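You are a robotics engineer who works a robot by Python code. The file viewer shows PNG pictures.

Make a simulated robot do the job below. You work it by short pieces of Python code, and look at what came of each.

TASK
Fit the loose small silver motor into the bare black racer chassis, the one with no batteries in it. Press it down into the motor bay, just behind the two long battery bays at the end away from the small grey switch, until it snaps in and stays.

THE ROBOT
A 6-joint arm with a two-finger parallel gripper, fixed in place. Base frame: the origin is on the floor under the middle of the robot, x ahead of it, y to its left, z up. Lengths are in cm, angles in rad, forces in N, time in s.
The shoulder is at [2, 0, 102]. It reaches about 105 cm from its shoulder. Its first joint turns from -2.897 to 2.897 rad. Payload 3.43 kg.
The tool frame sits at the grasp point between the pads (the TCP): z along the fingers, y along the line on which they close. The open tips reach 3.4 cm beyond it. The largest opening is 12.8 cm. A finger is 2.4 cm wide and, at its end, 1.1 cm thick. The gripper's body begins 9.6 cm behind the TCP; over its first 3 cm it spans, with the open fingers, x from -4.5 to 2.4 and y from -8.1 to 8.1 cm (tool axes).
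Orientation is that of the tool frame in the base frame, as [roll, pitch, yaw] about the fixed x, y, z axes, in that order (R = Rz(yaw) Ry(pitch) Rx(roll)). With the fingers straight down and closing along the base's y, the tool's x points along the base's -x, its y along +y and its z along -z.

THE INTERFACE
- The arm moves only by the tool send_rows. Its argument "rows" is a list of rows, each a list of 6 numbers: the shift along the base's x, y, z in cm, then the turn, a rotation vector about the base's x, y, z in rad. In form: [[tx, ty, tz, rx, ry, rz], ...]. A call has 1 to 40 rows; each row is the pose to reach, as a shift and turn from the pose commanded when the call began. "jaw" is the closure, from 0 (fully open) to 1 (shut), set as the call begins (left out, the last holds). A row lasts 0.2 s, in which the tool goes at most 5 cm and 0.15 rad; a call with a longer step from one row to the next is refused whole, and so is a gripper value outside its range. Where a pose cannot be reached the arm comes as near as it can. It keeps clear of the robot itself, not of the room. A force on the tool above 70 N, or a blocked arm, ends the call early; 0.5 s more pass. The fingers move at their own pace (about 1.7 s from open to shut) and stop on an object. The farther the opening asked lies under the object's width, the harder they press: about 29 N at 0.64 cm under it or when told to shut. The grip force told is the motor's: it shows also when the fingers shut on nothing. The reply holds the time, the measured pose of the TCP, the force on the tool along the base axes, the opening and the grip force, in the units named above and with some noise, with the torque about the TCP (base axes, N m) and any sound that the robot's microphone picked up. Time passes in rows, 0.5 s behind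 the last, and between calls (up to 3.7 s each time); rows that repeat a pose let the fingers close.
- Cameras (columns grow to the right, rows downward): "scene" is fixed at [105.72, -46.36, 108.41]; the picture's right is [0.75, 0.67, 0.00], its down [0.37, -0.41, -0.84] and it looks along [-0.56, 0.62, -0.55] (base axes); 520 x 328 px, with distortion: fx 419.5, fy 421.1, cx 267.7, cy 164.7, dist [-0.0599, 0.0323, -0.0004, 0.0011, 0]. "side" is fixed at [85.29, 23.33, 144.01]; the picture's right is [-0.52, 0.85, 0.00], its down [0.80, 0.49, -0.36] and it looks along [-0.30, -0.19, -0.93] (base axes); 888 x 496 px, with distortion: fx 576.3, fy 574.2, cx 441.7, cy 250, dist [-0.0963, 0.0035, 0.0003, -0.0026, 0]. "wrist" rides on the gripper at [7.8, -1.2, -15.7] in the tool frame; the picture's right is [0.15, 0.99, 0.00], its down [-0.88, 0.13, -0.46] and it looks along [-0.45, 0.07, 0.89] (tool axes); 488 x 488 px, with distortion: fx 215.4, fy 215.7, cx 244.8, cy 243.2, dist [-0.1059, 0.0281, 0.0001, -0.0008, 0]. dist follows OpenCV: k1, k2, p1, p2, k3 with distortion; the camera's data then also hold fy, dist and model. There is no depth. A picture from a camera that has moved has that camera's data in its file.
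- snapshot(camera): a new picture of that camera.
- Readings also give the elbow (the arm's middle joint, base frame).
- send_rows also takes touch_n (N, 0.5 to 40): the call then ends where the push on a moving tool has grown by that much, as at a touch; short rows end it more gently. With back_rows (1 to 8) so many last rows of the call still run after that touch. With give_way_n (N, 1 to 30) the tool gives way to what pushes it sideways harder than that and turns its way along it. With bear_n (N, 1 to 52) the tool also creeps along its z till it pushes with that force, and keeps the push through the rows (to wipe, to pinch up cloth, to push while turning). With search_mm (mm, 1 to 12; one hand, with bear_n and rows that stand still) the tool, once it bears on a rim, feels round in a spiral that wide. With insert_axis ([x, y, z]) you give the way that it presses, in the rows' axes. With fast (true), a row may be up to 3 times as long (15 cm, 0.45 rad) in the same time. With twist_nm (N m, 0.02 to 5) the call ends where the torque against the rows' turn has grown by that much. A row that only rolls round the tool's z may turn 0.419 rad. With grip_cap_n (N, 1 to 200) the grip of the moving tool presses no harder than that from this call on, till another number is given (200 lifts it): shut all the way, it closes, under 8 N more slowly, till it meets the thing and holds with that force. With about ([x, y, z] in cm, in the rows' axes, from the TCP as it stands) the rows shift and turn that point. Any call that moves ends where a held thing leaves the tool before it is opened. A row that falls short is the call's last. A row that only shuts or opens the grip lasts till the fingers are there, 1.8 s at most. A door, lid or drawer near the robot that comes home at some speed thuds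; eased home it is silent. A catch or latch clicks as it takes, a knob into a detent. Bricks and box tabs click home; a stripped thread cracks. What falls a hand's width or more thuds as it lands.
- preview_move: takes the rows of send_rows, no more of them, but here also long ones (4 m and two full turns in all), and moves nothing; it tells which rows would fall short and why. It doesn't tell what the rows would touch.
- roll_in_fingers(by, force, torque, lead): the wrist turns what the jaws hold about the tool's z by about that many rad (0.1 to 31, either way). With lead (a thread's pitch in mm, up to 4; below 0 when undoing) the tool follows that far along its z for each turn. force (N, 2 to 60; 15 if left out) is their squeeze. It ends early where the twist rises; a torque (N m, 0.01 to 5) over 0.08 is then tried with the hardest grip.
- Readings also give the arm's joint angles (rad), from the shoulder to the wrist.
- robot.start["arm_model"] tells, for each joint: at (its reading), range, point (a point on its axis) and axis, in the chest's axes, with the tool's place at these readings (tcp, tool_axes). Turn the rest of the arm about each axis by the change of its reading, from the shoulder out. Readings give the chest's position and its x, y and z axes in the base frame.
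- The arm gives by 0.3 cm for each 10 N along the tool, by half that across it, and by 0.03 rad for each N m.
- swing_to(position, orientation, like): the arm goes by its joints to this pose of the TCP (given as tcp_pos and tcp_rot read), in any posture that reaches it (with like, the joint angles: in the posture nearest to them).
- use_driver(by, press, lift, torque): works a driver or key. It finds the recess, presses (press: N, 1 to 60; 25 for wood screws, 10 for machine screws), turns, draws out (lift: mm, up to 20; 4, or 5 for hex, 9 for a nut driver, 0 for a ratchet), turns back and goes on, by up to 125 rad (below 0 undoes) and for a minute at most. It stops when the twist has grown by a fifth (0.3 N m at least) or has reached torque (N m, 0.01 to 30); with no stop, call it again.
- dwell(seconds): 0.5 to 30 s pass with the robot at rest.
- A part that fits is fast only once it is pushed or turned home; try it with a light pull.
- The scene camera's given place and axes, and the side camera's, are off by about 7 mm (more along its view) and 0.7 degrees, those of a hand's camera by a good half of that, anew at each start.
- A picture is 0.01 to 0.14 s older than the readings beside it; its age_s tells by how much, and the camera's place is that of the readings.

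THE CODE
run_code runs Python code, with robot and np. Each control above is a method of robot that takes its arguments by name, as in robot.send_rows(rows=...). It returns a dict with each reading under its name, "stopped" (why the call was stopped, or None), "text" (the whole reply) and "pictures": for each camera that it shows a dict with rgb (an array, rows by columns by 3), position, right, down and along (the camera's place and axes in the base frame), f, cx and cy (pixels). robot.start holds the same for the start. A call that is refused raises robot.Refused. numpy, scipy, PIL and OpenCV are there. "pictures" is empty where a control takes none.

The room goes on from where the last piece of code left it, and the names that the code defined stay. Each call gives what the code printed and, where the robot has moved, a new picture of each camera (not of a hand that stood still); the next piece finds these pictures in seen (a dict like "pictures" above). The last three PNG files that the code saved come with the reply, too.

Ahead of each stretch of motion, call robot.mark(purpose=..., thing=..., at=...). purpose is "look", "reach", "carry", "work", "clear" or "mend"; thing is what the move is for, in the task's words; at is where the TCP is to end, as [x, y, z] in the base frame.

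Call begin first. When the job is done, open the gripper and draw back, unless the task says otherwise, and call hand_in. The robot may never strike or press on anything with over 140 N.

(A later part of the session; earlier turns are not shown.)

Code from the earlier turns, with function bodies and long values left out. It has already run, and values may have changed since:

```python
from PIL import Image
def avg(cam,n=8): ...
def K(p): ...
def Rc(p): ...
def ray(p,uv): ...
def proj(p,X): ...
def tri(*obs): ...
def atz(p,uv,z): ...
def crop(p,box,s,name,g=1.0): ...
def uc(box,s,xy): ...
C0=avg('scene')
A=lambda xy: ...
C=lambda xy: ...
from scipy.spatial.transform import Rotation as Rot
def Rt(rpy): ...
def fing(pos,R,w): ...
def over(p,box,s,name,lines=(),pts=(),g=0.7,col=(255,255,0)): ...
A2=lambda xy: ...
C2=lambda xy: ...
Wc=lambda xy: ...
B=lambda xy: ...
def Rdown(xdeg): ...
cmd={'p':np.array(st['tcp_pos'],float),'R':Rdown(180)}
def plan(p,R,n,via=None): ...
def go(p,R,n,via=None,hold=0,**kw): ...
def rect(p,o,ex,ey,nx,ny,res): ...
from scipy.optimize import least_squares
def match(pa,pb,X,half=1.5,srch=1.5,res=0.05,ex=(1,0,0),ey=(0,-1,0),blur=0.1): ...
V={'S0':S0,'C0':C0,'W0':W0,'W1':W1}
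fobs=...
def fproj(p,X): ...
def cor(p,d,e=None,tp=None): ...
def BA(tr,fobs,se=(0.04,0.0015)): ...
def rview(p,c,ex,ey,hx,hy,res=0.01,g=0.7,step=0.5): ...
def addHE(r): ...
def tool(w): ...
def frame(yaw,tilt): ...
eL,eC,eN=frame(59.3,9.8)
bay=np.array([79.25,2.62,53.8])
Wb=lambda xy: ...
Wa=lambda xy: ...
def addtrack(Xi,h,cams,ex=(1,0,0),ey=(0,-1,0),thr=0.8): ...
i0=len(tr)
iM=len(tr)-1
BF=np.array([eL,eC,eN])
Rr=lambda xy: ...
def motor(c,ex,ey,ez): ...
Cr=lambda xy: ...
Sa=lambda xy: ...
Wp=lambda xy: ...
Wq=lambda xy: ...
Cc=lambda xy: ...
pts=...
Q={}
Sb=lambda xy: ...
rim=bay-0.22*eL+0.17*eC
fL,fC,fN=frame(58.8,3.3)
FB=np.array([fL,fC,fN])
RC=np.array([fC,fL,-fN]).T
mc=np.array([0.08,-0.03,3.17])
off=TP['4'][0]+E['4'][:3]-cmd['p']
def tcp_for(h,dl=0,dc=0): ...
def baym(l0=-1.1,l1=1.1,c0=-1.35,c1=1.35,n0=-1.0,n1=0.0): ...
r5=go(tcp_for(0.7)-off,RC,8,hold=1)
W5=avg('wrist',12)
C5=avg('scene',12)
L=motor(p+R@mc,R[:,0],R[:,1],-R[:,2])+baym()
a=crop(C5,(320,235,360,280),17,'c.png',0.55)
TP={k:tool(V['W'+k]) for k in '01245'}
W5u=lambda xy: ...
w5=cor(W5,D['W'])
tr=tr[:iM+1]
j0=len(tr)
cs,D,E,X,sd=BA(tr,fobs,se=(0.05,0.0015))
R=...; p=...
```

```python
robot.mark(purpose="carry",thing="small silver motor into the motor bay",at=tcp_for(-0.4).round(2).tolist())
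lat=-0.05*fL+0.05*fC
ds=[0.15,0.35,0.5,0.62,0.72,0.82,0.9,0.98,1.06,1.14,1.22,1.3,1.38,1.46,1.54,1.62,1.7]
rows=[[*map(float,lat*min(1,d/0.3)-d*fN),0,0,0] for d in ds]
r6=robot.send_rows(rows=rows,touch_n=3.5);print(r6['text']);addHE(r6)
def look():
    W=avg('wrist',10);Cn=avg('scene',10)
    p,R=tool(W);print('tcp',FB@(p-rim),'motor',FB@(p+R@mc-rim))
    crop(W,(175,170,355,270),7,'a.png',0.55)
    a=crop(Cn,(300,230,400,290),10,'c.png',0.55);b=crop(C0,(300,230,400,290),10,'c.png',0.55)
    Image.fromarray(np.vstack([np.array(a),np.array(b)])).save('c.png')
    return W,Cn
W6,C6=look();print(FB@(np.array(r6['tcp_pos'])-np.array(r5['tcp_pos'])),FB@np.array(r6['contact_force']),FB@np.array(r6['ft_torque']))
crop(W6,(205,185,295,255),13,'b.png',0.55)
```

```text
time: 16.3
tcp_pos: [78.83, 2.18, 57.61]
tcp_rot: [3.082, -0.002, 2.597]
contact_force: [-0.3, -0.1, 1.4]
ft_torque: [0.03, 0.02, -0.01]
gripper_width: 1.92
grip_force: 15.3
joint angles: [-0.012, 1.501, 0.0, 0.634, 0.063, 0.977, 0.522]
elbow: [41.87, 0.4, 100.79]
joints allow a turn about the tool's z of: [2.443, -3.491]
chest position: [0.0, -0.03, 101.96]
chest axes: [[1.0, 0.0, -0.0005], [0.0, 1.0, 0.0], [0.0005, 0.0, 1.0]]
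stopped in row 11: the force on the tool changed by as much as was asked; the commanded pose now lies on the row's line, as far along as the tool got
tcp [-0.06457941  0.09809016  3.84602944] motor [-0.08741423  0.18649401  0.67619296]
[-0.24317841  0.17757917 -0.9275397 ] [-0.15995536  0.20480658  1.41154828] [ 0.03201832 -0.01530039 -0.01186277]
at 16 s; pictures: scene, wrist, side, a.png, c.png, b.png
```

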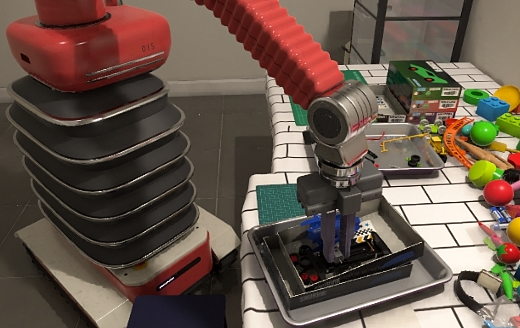

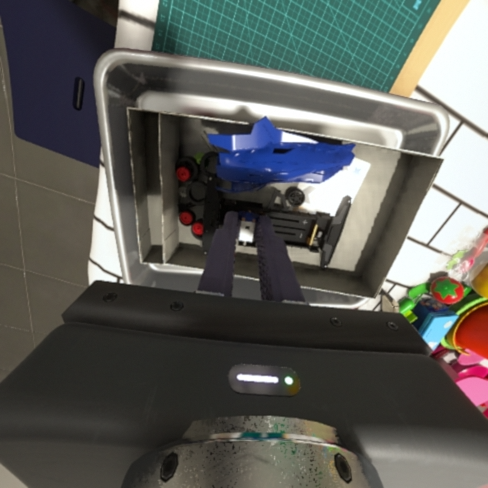

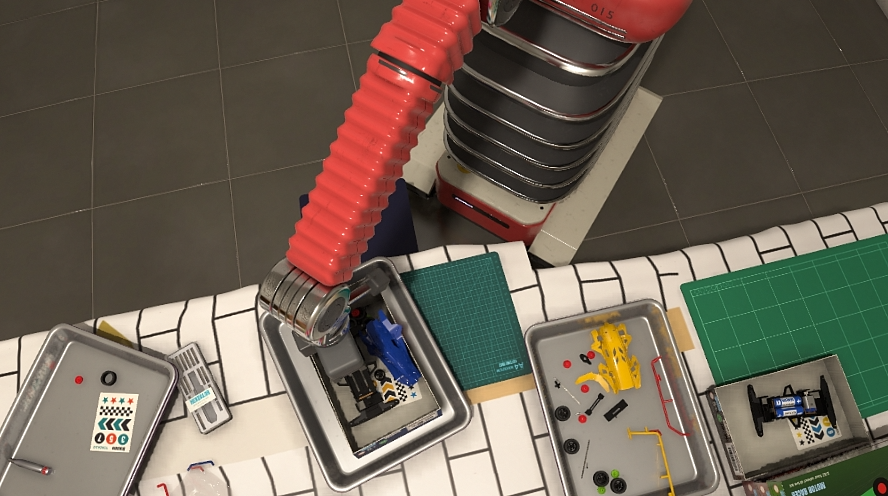

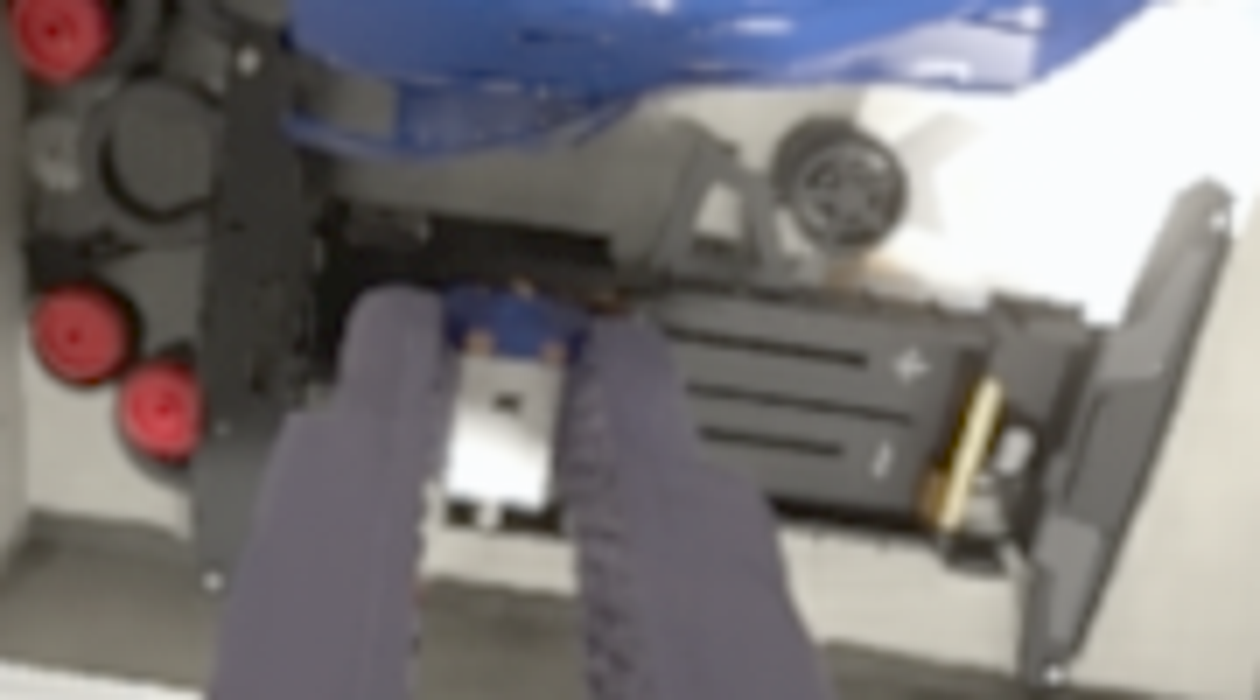

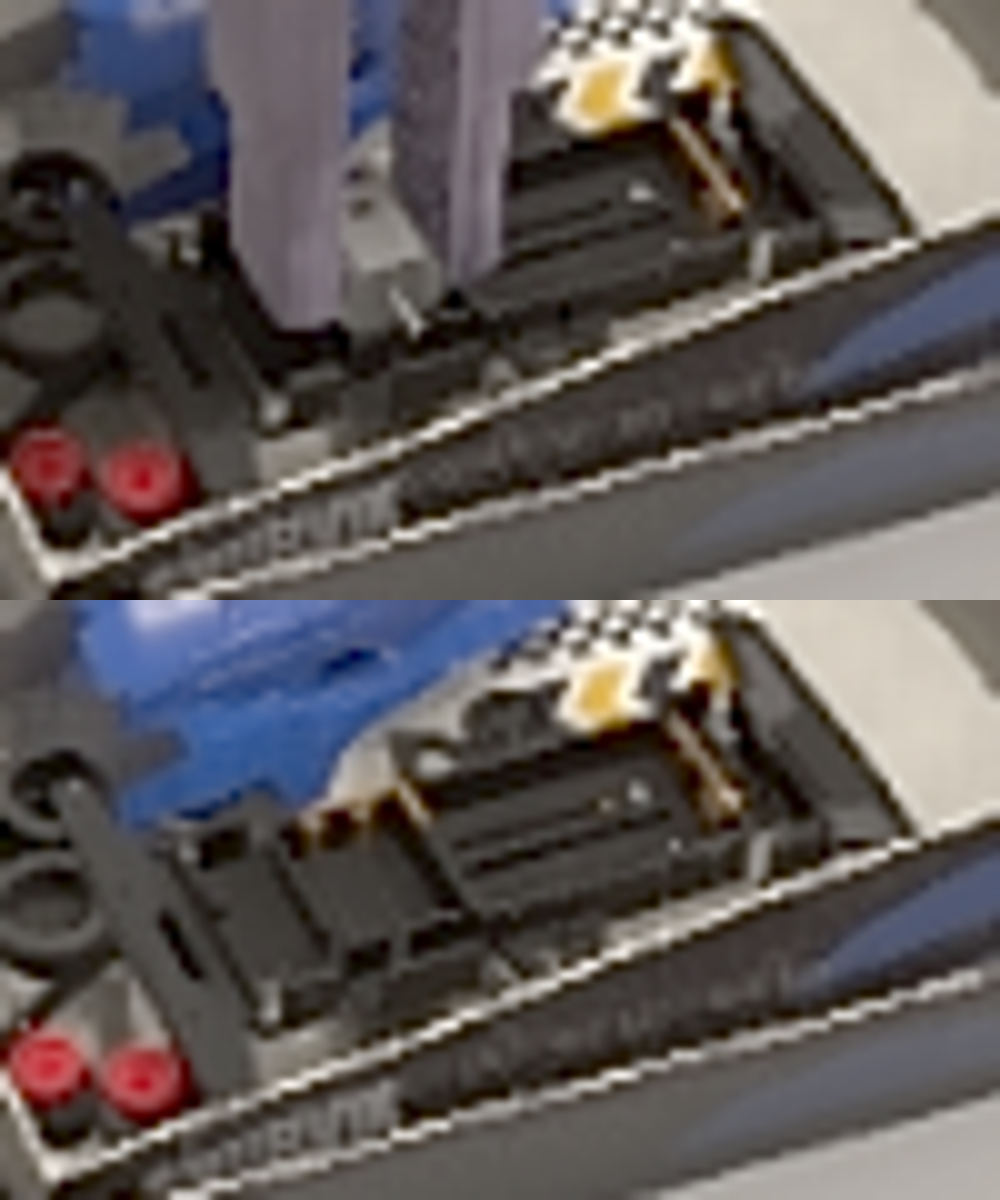

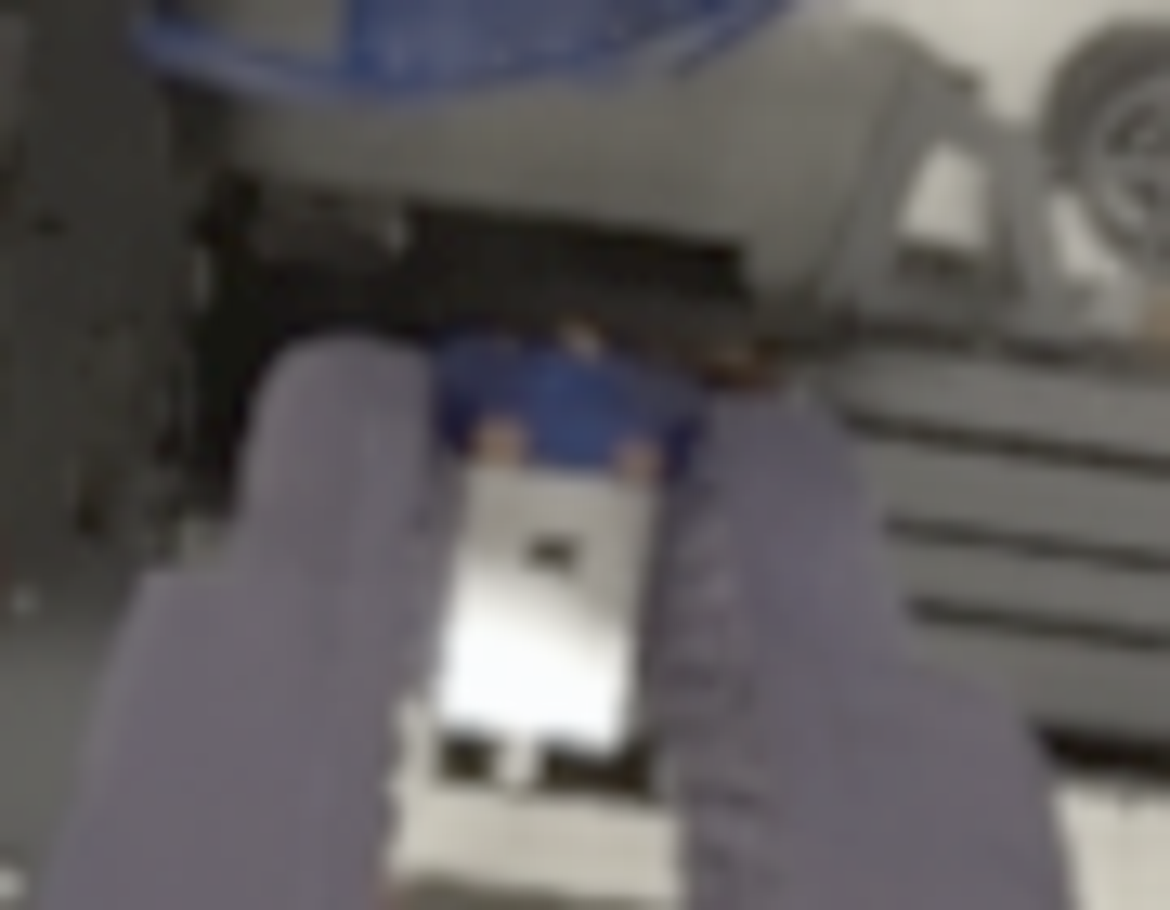

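```python
def onplane(p,uv,o,n):
    a,d=ray(p,uv);return a+d*((o-a)@n)/(d@n)
ref=cs['W5']
stat=[(X[i],eL,eC,0.7) for i in (20,21,22,23,24,28,32,33)]+[(bay+BF.T@Q[n],eL,eC,0.9) for n in ('blackwheel','red2')]
stat+=[(atz(ref,uv,50.03),np.array([1.,0,0]),np.array([0,1.,0]),1.3) for uv in [(165,20),(230,30),(300,35),(360,45),(405,50),(440,40)]]
chs=[(rim+l*fL+c*fC+n*fN,fL,fC,h) for l,c,n,h in [(5.85,0.75,-0.9,0.5),(5.85,-0.8,-0.9,0.5),(5.1,0.7,-0.9,0.5),(5.1,-0.75,-0.9,0.5),(6.7,1.0,0.3,0.5),(6.7,-1.1,0.3,0.5),(-4.05,4.0,-0.3,0.5),(-4.11,-4.15,-0.6,0.5),(9.3,3.6,-0.5,0.8),(9.3,-3.6,-0.5,0.7)]]
def locate(W,verbose=True):
    p,R=tool(W);e=np.zeros(6)
    for it in range(2):
        w=cor(W,D['W'],e,p);obs=[]
        for Xi,a,b,h in stat:
            q,sc,d=match(ref,w,Xi,h,0.45,ex=a,ey=-b,blur=0.06)
            if sc>0.85:obs.append((Xi,q))
        def f(e):
            w=cor(W,D['W'],e,p);return np.concatenate([((fproj(w,np.array([o[0] for o in obs]))-np.array([o[1] for o in obs]))/0.25).ravel(),e/np.array([.08]*3+[.002]*3)])
        s=least_squares(f,e,loss='soft_l1');e=s.x
    w=cor(W,D['W'],e,p)
    print('n',len(obs),'rms px',(0.25*np.sqrt(np.mean(s.fun[:-6]**2))).round(2),e.round(4))
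    if verbose:
        for Xi,a,b,h in chs:
            q,sc,d=match(ref,w,Xi,h,0.6,ex=a,ey=-b,blur=0.06);print(' chassis',(FB@(Xi-rim)).round(1),round(sc,2),None if d is None else (FB@d).round(2))
    return w,p+e[:3],Rot.from_rotvec(e[3:]).as_matrix()@R
mc=np.array([0.06,-0.03,3.13])
w6,p,R=locate(W6);print('motor',FB@(p+R@mc-rim))
p5=TP['5'][0]+E['5'][:3];print('before',FB@(p5+TP['5'][1]@mc-rim))
L=motor(p+R@mc,R[:,0],R[:,1],-R[:,2])+baym()
a=crop(C6,(320,235,360,280),17,'c.png',0.55);over(cor(C6,D['C']),(320,235,360,280),17,'c.png',L,g=0.55)
Image.fromarray(np.hstack([np.array(a),np.array(Image.open('c.png'))])).save('c.png')
```

```text
n 16 rms px 0.79 [ 0.1098 -0.0994 -0.0767  0.0019 -0.0014 -0.0005]
 chassis [ 5.8  0.8 -0.9] 0.99 [ 0.05 -0.06  0.  ]
 chassis [ 5.8 -0.8 -0.9] 0.99 [ 0.07 -0.07 -0.  ]
 chassis [ 5.1  0.7 -0.9] 0.99 [ 0.03 -0.05 -0.  ]
 chassis [ 5.1 -0.8 -0.9] 0.99 [ 0.04 -0.06 -0.  ]
 chassis [6.7 1.  0.3] 0.99 [ 0.06 -0.03 -0.  ]
 chassis [ 6.7 -1.1  0.3] 0.99 [ 0.05 -0.03 -0.  ]
 chassis [-4.   4.  -0.3] 0.92 [ 0.02 -0.02 -0.  ]
 chassis [-4.1 -4.2 -0.6] 0.85 [ 0.03 -0.09  0.  ]
 chassis [ 9.3  3.6 -0.5] 0.99 [ 0.05 -0.02 -0.  ]
 chassis [ 9.3 -3.6 -0.5] 0.94 [ 0.09 -0.03 -0.  ]
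motor [-0.11260688  0.02009013  0.64113448]
before [ 0.0073302  -0.09790816  1.5013425 ]
at 16 s; pictures: c.png
```

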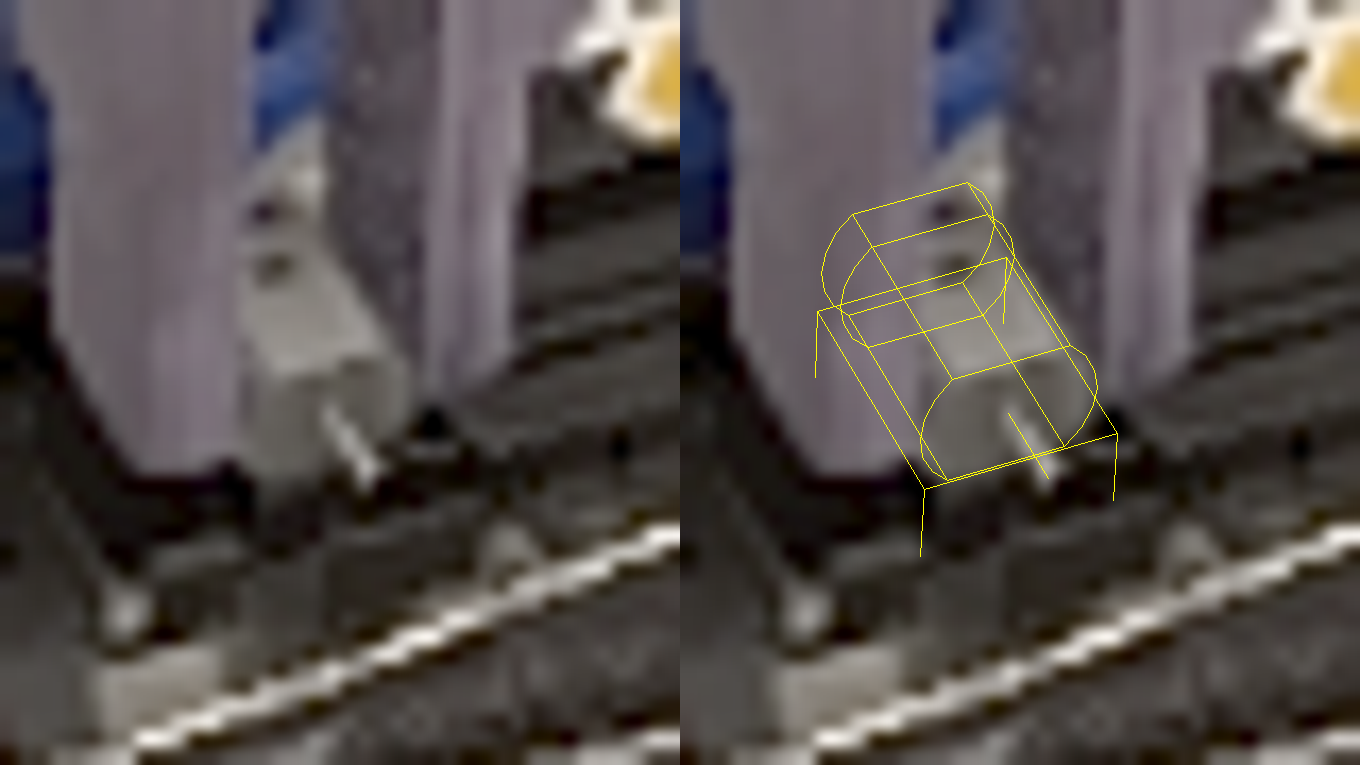

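```python
robot.mark(purpose="work",thing="small silver motor into the motor bay",at=tcp_for(-0.5).round(2).tolist())
lat=0.10*fL-0.12*fC
rows=[[*map(float,lat*0.5),0,0,0],[*map(float,lat),0,0,0]]+[[*map(float,lat-d*fN),0,0,0] for d in np.arange(0.05,0.85,0.06)]
r7=robot.send_rows(rows=rows,touch_n=7);print(r7['text']);addHE(r7)
W7,C7=look();print(FB@(np.array(r7['tcp_pos'])-np.array(r6['tcp_pos'])),FB@np.array(r7['contact_force']),FB@np.array(r7['ft_torque']))
w7,p,R=locate(W7);print('motor',FB@(p+R@mc-rim))
Image.fromarray(np.hstack([np.array(crop(c,(320,235,360,280),17,'b.png',0.55)) for c in (C6,C7)])).save('b.png')
```

```text
time: 18.7
tcp_pos: [78.99, 2.28, 57.48]
tcp_rot: [3.082, 0.0, 2.597]
contact_force: [0.2, -2.2, 2.9]
ft_torque: [-0.01, -0.01, -0.02]
gripper_width: 1.87
grip_force: 15.1
joint angles: [-0.014, 1.504, 0.0, 0.627, 0.061, 0.981, 0.525]
elbow: [41.88, 0.37, 100.68]
joints allow a turn about the tool's z of: [2.443, -3.491]
chest position: [0.0, -0.03, 101.96]
chest axes: [[1.0, 0.0, -0.0005], [0.0, 1.0, 0.0], [0.0005, 0.0, 1.0]]
stopped in row 9: the force on the tool changed by as much as was asked; the commanded pose now lies on the row's line, as far along as the tool got
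tcp [-0.00014529 -0.03426144  3.78779161] motor [-0.02607053  0.02390913  0.65772068]
[ 0.16065815 -0.08505558 -0.13947941] [-1.60831172 -1.31073227  2.99755139] [-0.01486242  0.00337337 -0.01917626]
n 15 rms px 0.8 [ 0.0161 -0.0309 -0.0233  0.0035 -0.0009 -0.0012]
 chassis [ 5.8  0.8 -0.9] 0.99 [ 0.13 -0.09  0.  ]
 chassis [ 5.8 -0.8 -0.9] 0.99 [ 0.14 -0.11  0.  ]
 chassis [ 5.1  0.7 -0.9] 0.99 [ 0.1  -0.08 -0.  ]
 chassis [ 5.1 -0.8 -0.9] 0.98 [ 0.12 -0.09  0.  ]
 chassis [6.7 1.  0.3] 0.98 [ 0.13 -0.04  0.  ]
 chassis [ 6.7 -1.1  0.3] 0.99 [ 0.12 -0.06 -0.  ]
 chassis [-4.   4.  -0.3] 0.89 [ 0.1  -0.03 -0.  ]
 chassis [-4.1 -4.2 -0.6] 0.89 [ 0.09 -0.09 -0.  ]
 chassis [ 9.3  3.6 -0.5] 0.99 [ 0.14 -0.06 -0.  ]
 chassis [ 9.3 -3.6 -0.5] 0.93 [ 0.16 -0.09  0.  ]
motor [-0.03443842 -0.00286101  0.63545491]
at 19 s; pictures: scene, wrist, side, a.png, c.png, b.png
```

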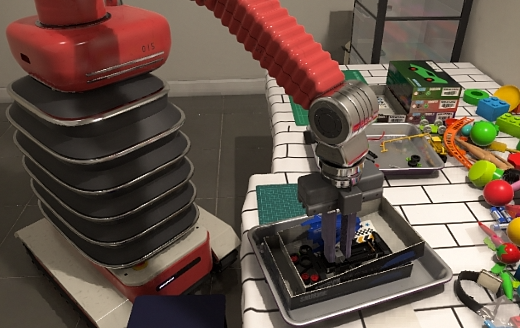

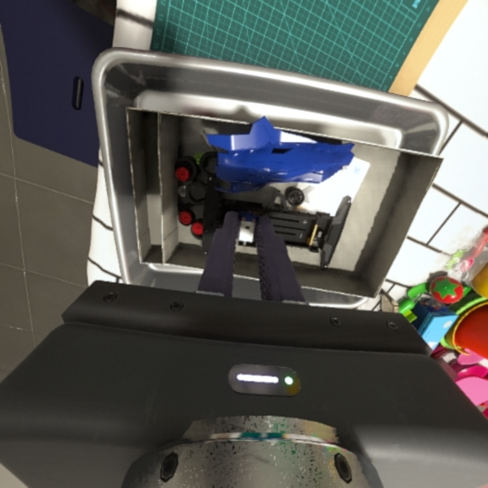

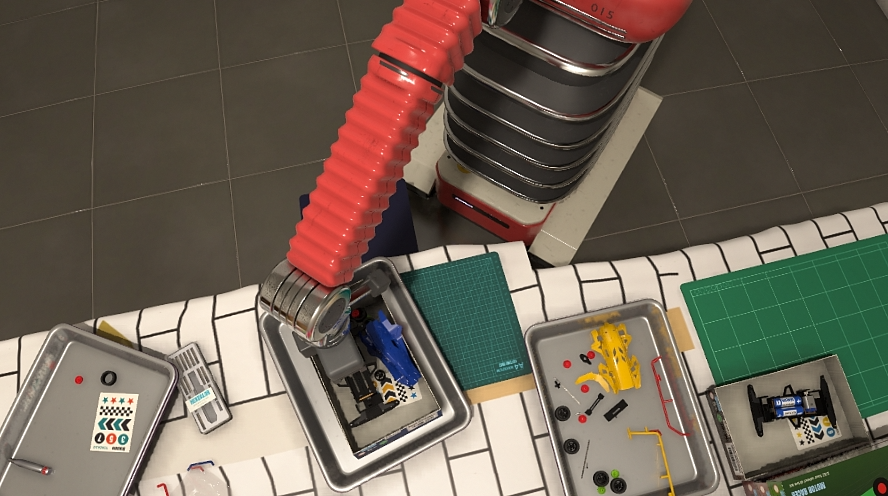

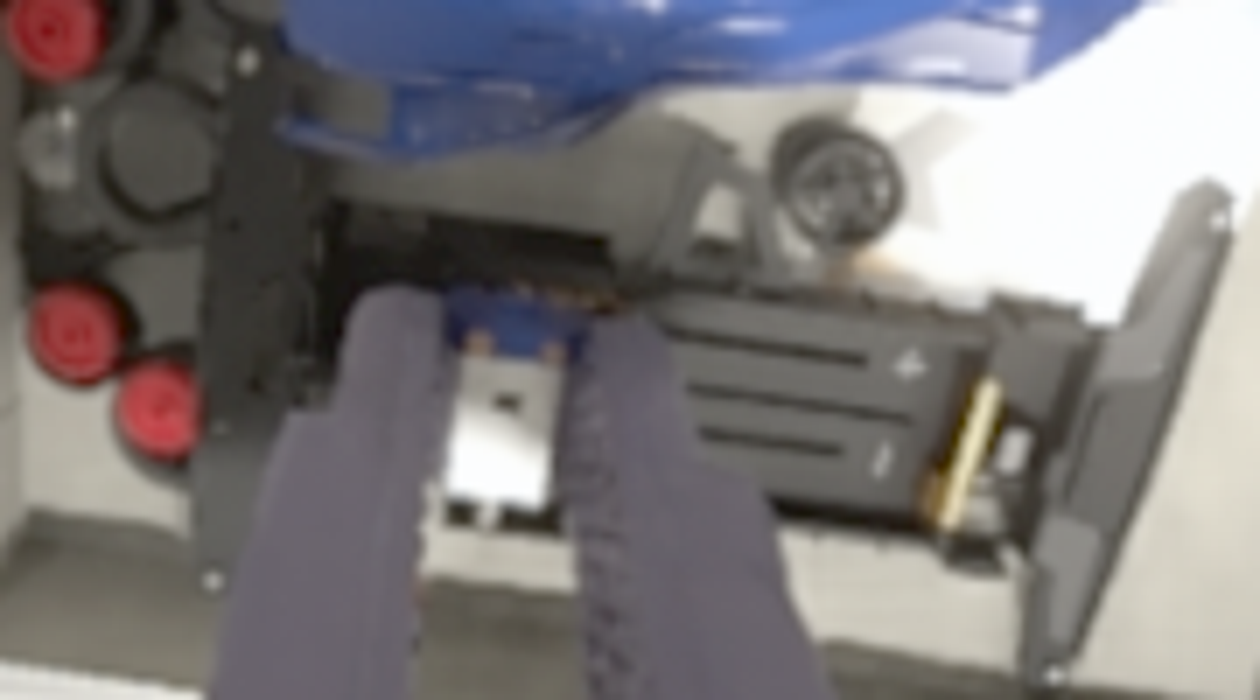

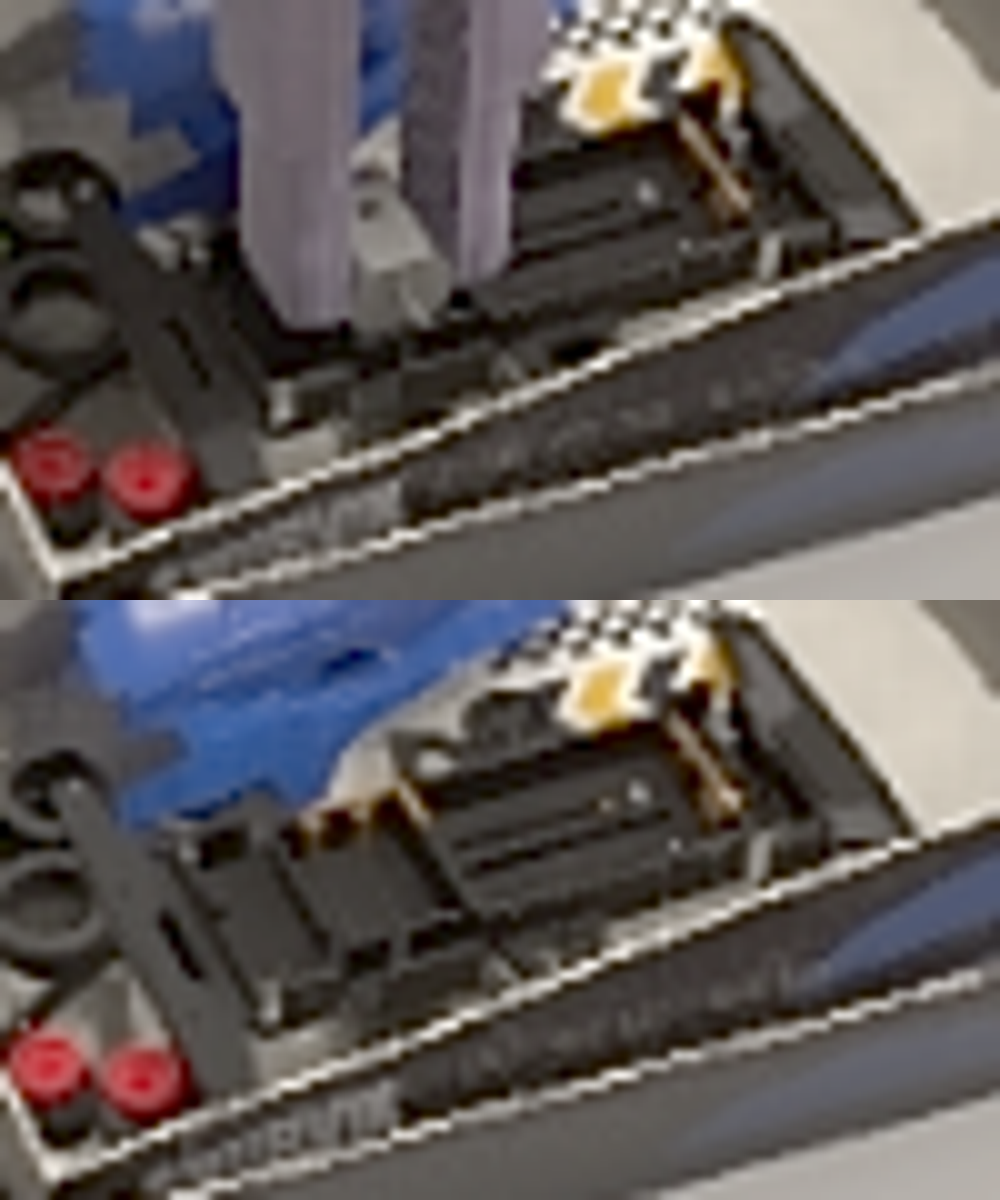

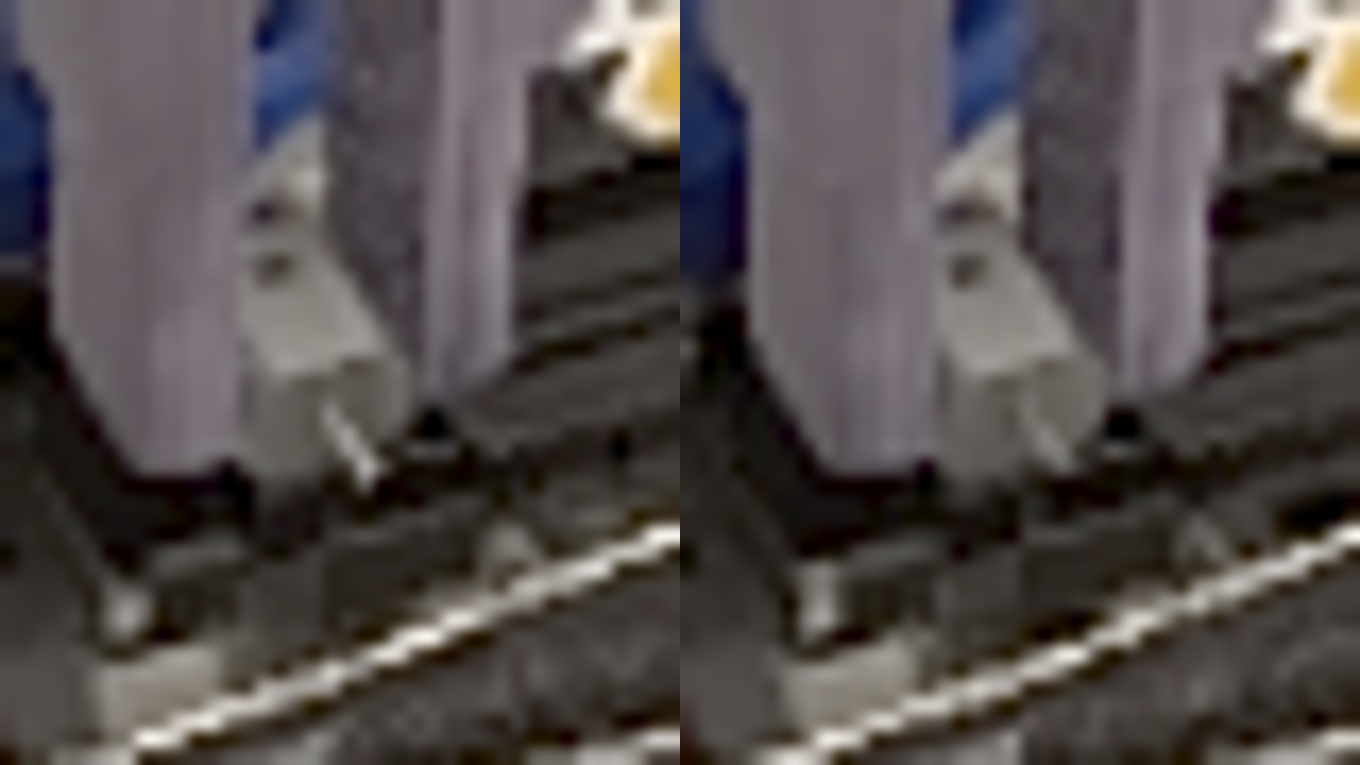

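```python
robot.mark(purpose="carry",thing="small silver motor, centred over the motor bay",at=tcp_for(-0.3).round(2).tolist())
lat=0.07*fL-0.10*fC
rows=[[*map(float,0.2*fN),0,0,0],[*map(float,0.32*fN+0.3*lat),0,0,0],[*map(float,0.34*fN+lat),0,0,0]]
r8=robot.send_rows(rows=rows);print(r8['text']);addHE(r8)
W8,C8=look()
def relch(W):
    p,R=tool(W);e=np.zeros(6)
    for it in range(2):
        w=cor(W,D['W'],e,p);obs=[]
        for Xi,a,b,h in chs:
            q,sc,d=match(ref,w,Xi,h,0.5,ex=a,ey=-b,blur=0.06)
            if sc>0.8:obs.append((Xi,q))
        def f(e):
            w=cor(W,D['W'],e,p);return np.concatenate([((fproj(w,np.array([o[0] for o in obs]))-np.array([o[1] for o in obs]))/0.2).ravel(),e/np.array([.3,.3,.15]+[.008]*3)])
        s=least_squares(f,e,loss='soft_l1');e=s.x
    print('n',len(obs),'rms px',(0.2*np.sqrt(np.mean(s.fun[:-6]**2))).round(2),e.round(4))
    return cor(W,D['W'],e,p),p+e[:3],Rot.from_rotvec(e[3:]).as_matrix()@R
for W in (W5,W6,W7,W8):
    w,p,R=relch(W);print('motor rel chassis',(FB@(p+R@mc-rim)).round(3),np.degrees(FB@Rot.from_matrix(R@RC.T).as_rotvec()).round(2))
Image.fromarray(np.hstack([np.array(crop(c,(320,235,360,280),17,'b.png',0.55)) for c in (C7,C8)])).save('b.png')
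```

```text
time: 19.7
tcp_pos: [79.08, 2.31, 57.87]
tcp_rot: [3.082, -0.002, 2.597]
contact_force: [0.5, 0.9, -0.3]
ft_torque: [-0.02, 0.0, 0.0]
gripper_width: 1.89
grip_force: 15.7
joint angles: [-0.012, 1.497, 0.0, 0.63, 0.061, 0.984, 0.524]
elbow: [42.08, 0.45, 100.92]
joints allow a turn about the tool's z of: [2.443, -3.491]
chest position: [0.01, -0.03, 101.96]
chest axes: [[1.0, 0.0, -0.0006], [0.0, 1.0, 0.0], [0.0006, 0.0, 1.0]]
tcp [ 0.11667726 -0.26048022  4.03083122] motor [ 0.0955383  -0.19721431  0.90082314]
n 10 rms px 0.05 [ 0.0104  0.0524  0.0504  0.0008  0.0006 -0.0006]
motor rel chassis [ 0.002 -0.116  1.503] [ 0.21 -0.1   0.02]
n 10 rms px 0.12 [ 0.0945 -0.122  -0.1348  0.0049  0.0038 -0.0013]
motor rel chassis [-0.144  0.04   0.585] [ 0.49 -0.26 -0.06]
n 10 rms px 0.12 [-0.0416 -0.0915 -0.083   0.004   0.0064 -0.0007]
motor rel chassis [-0.132  0.044  0.589] [ 0.4  -0.07 -0.14]
n 9 rms px 0.21 [-0.2451 -0.0187  0.0783 -0.0022 -0.0017 -0.0019]
motor rel chassis [-0.046 -0.006  0.987] [-0.1  -0.11 -0.15]
at 20 s; pictures: scene, wrist, side, a.png, c.png, b.png
```

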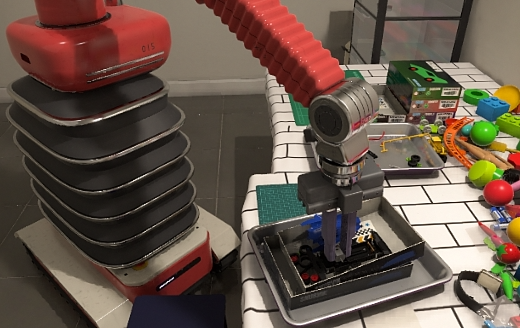

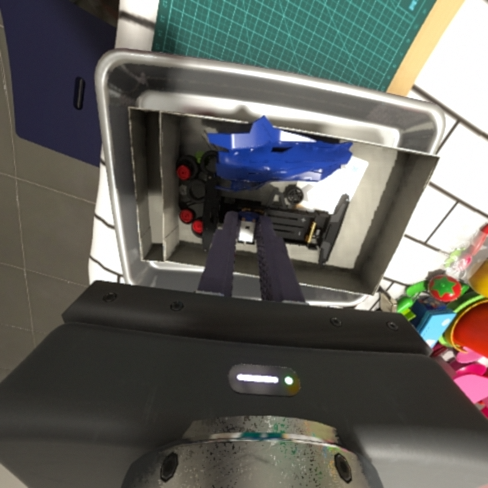

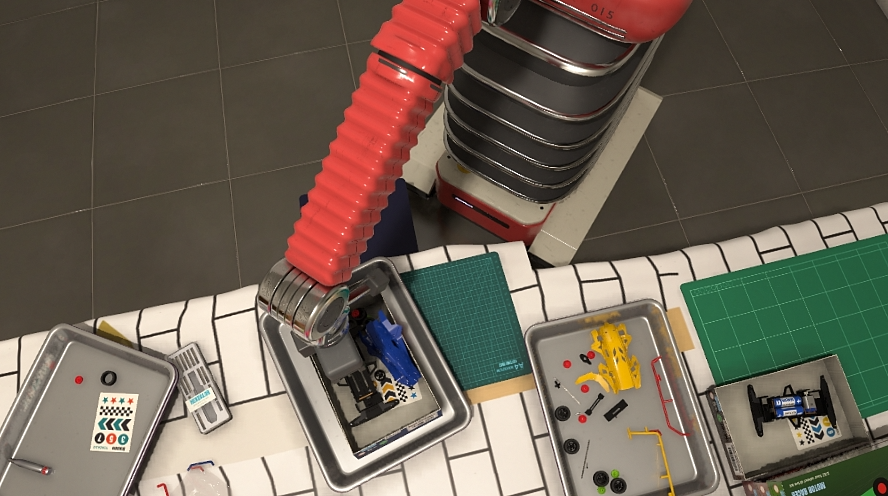

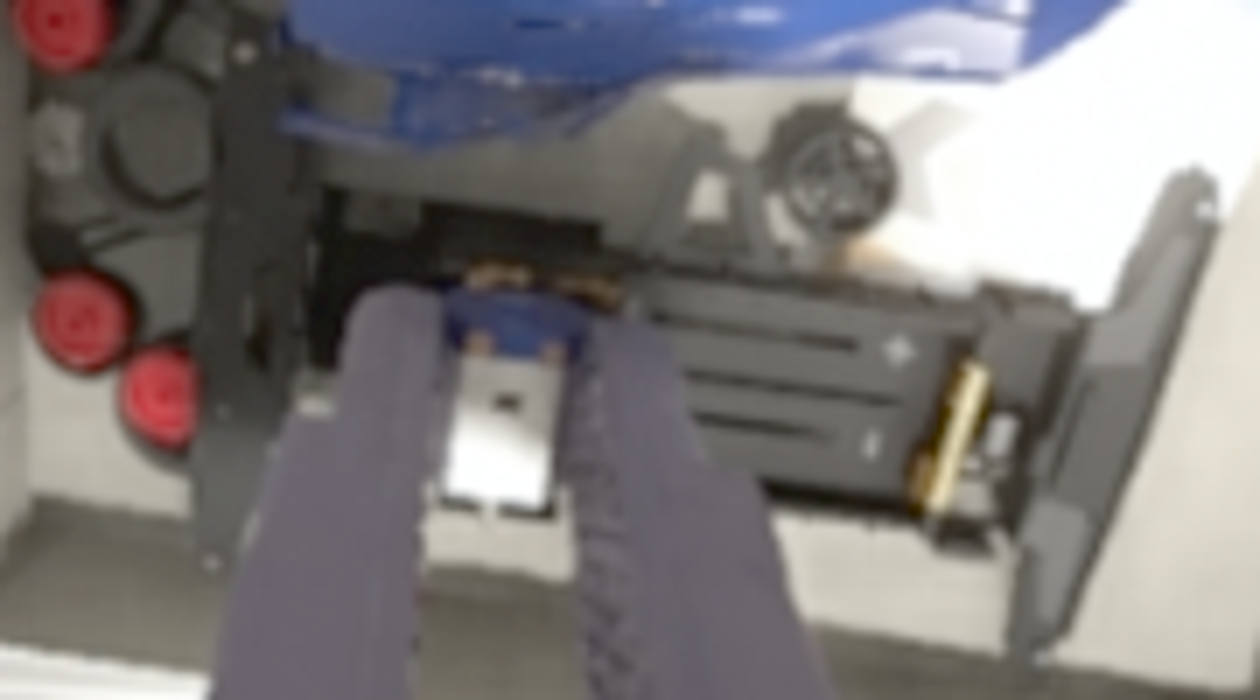

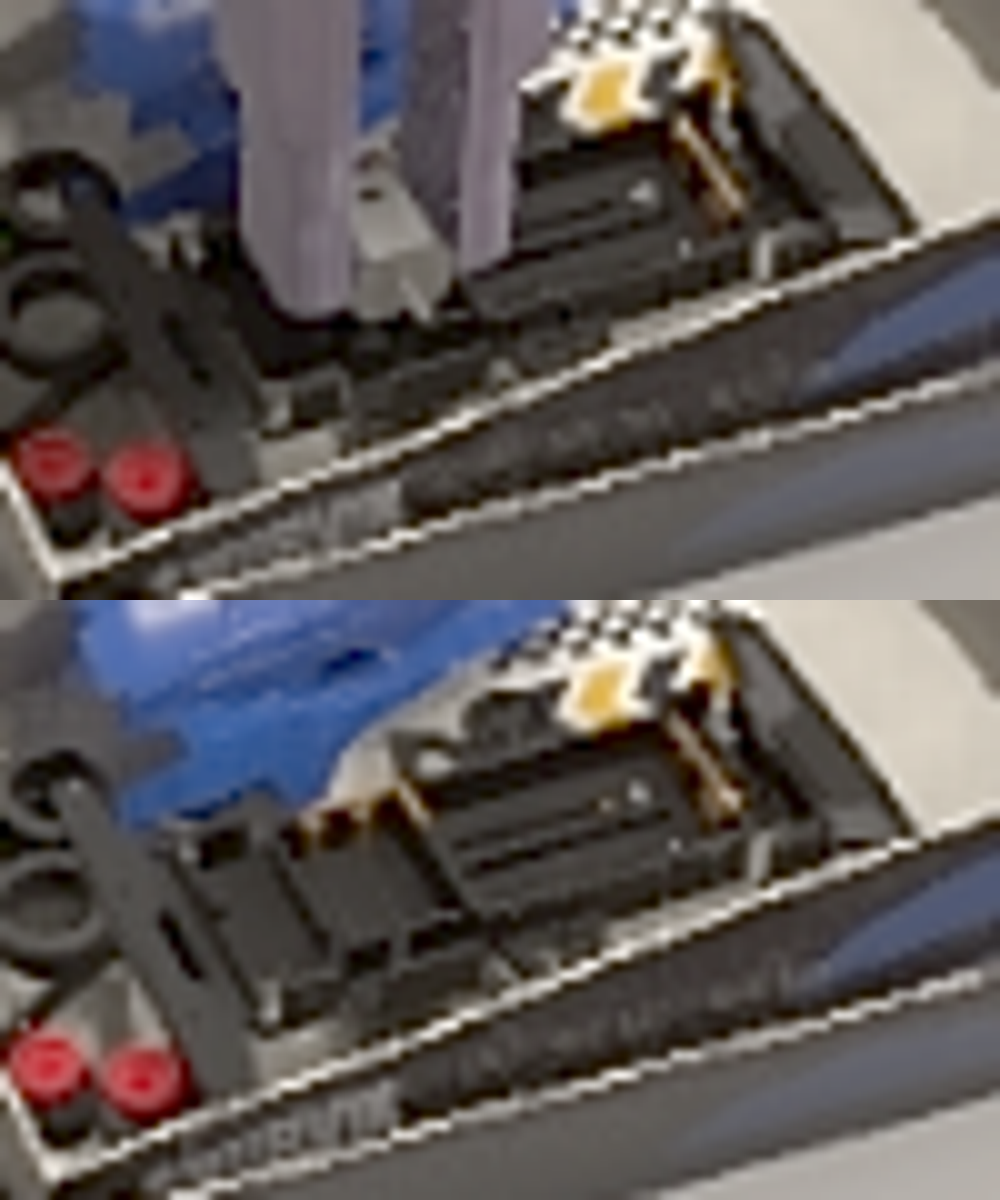

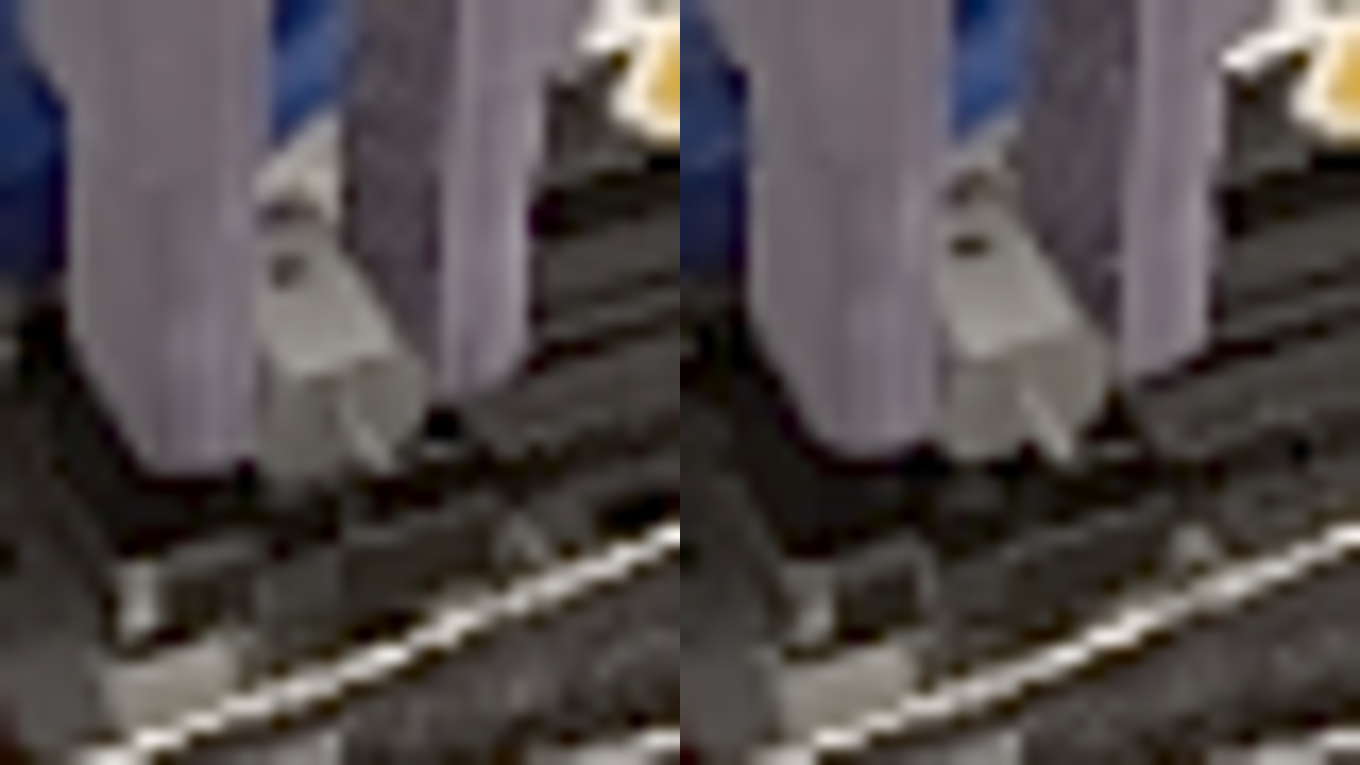

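```python
robot.mark(purpose="work",thing="small silver motor into the motor bay",at=tcp_for(-0.4).round(2).tolist())
lat=0.03*fL-0.08*fC
rows=[[*map(float,lat*min(1,d/0.15)-d*fN),0,0,0] for d in np.arange(0.08,1.2,0.07)]
r9=robot.send_rows(rows=rows,touch_n=5);print(r9['text']);addHE(r9)
W9,C9=look();print(FB@(np.array(r9['tcp_pos'])-np.array(r8['tcp_pos'])),FB@np.array(r9['contact_force']),FB@np.array(r9['ft_torque']))
w,p,R=relch(W9);print('motor rel chassis',(FB@(p+R@mc-rim)).round(3),np.degrees(FB@Rot.from_matrix(R@RC.T).as_rotvec()).round(2))
Image.fromarray(np.hstack([np.array(crop(c,(320,235,360,280),17,'b.png',0.5)) for c in (C7,C9)])).save('b.png')
```

```text
time: 22.3
tcp_pos: [79.2, 2.33, 57.46]
tcp_rot: [3.081, -0.002, 2.598]
contact_force: [-0.1, -0.2, 1.5]
ft_torque: [0.05, 0.04, 0.0]
gripper_width: 1.89
grip_force: 15.2
joint angles: [-0.012, 1.515, 0.0, 0.602, 0.063, 0.995, 0.524]
elbow: [42.21, 0.38, 100.3]
joints allow a turn about the tool's z of: [2.443, -3.491]
chest position: [0.0, -0.03, 101.96]
chest axes: [[1.0, 0.0, -0.0005], [0.0, 1.0, 0.0], [0.0005, 0.0, 1.0]]
stopped in row 11: the force on the tool changed by as much as was asked; the commanded pose now lies on the row's line, as far along as the tool got
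tcp [ 0.03908011 -0.26749597  3.73258663] motor [ 0.0203657  -0.19979389  0.60265593]
[ 0.05553783 -0.09228317 -0.41388328] [-0.13615994 -0.01806898  1.51034234] [ 0.06001624 -0.02204713 -0.00346051]
n 10 rms px 0.1 [-0.0673  0.0656 -0.0402  0.0018  0.003  -0.001 ]
motor rel chassis [ 0.039 -0.098  0.562] [ 0.34 -0.2  -0.1 ]
at 22 s; pictures: scene, wrist, side, a.png, c.png, b.png
```

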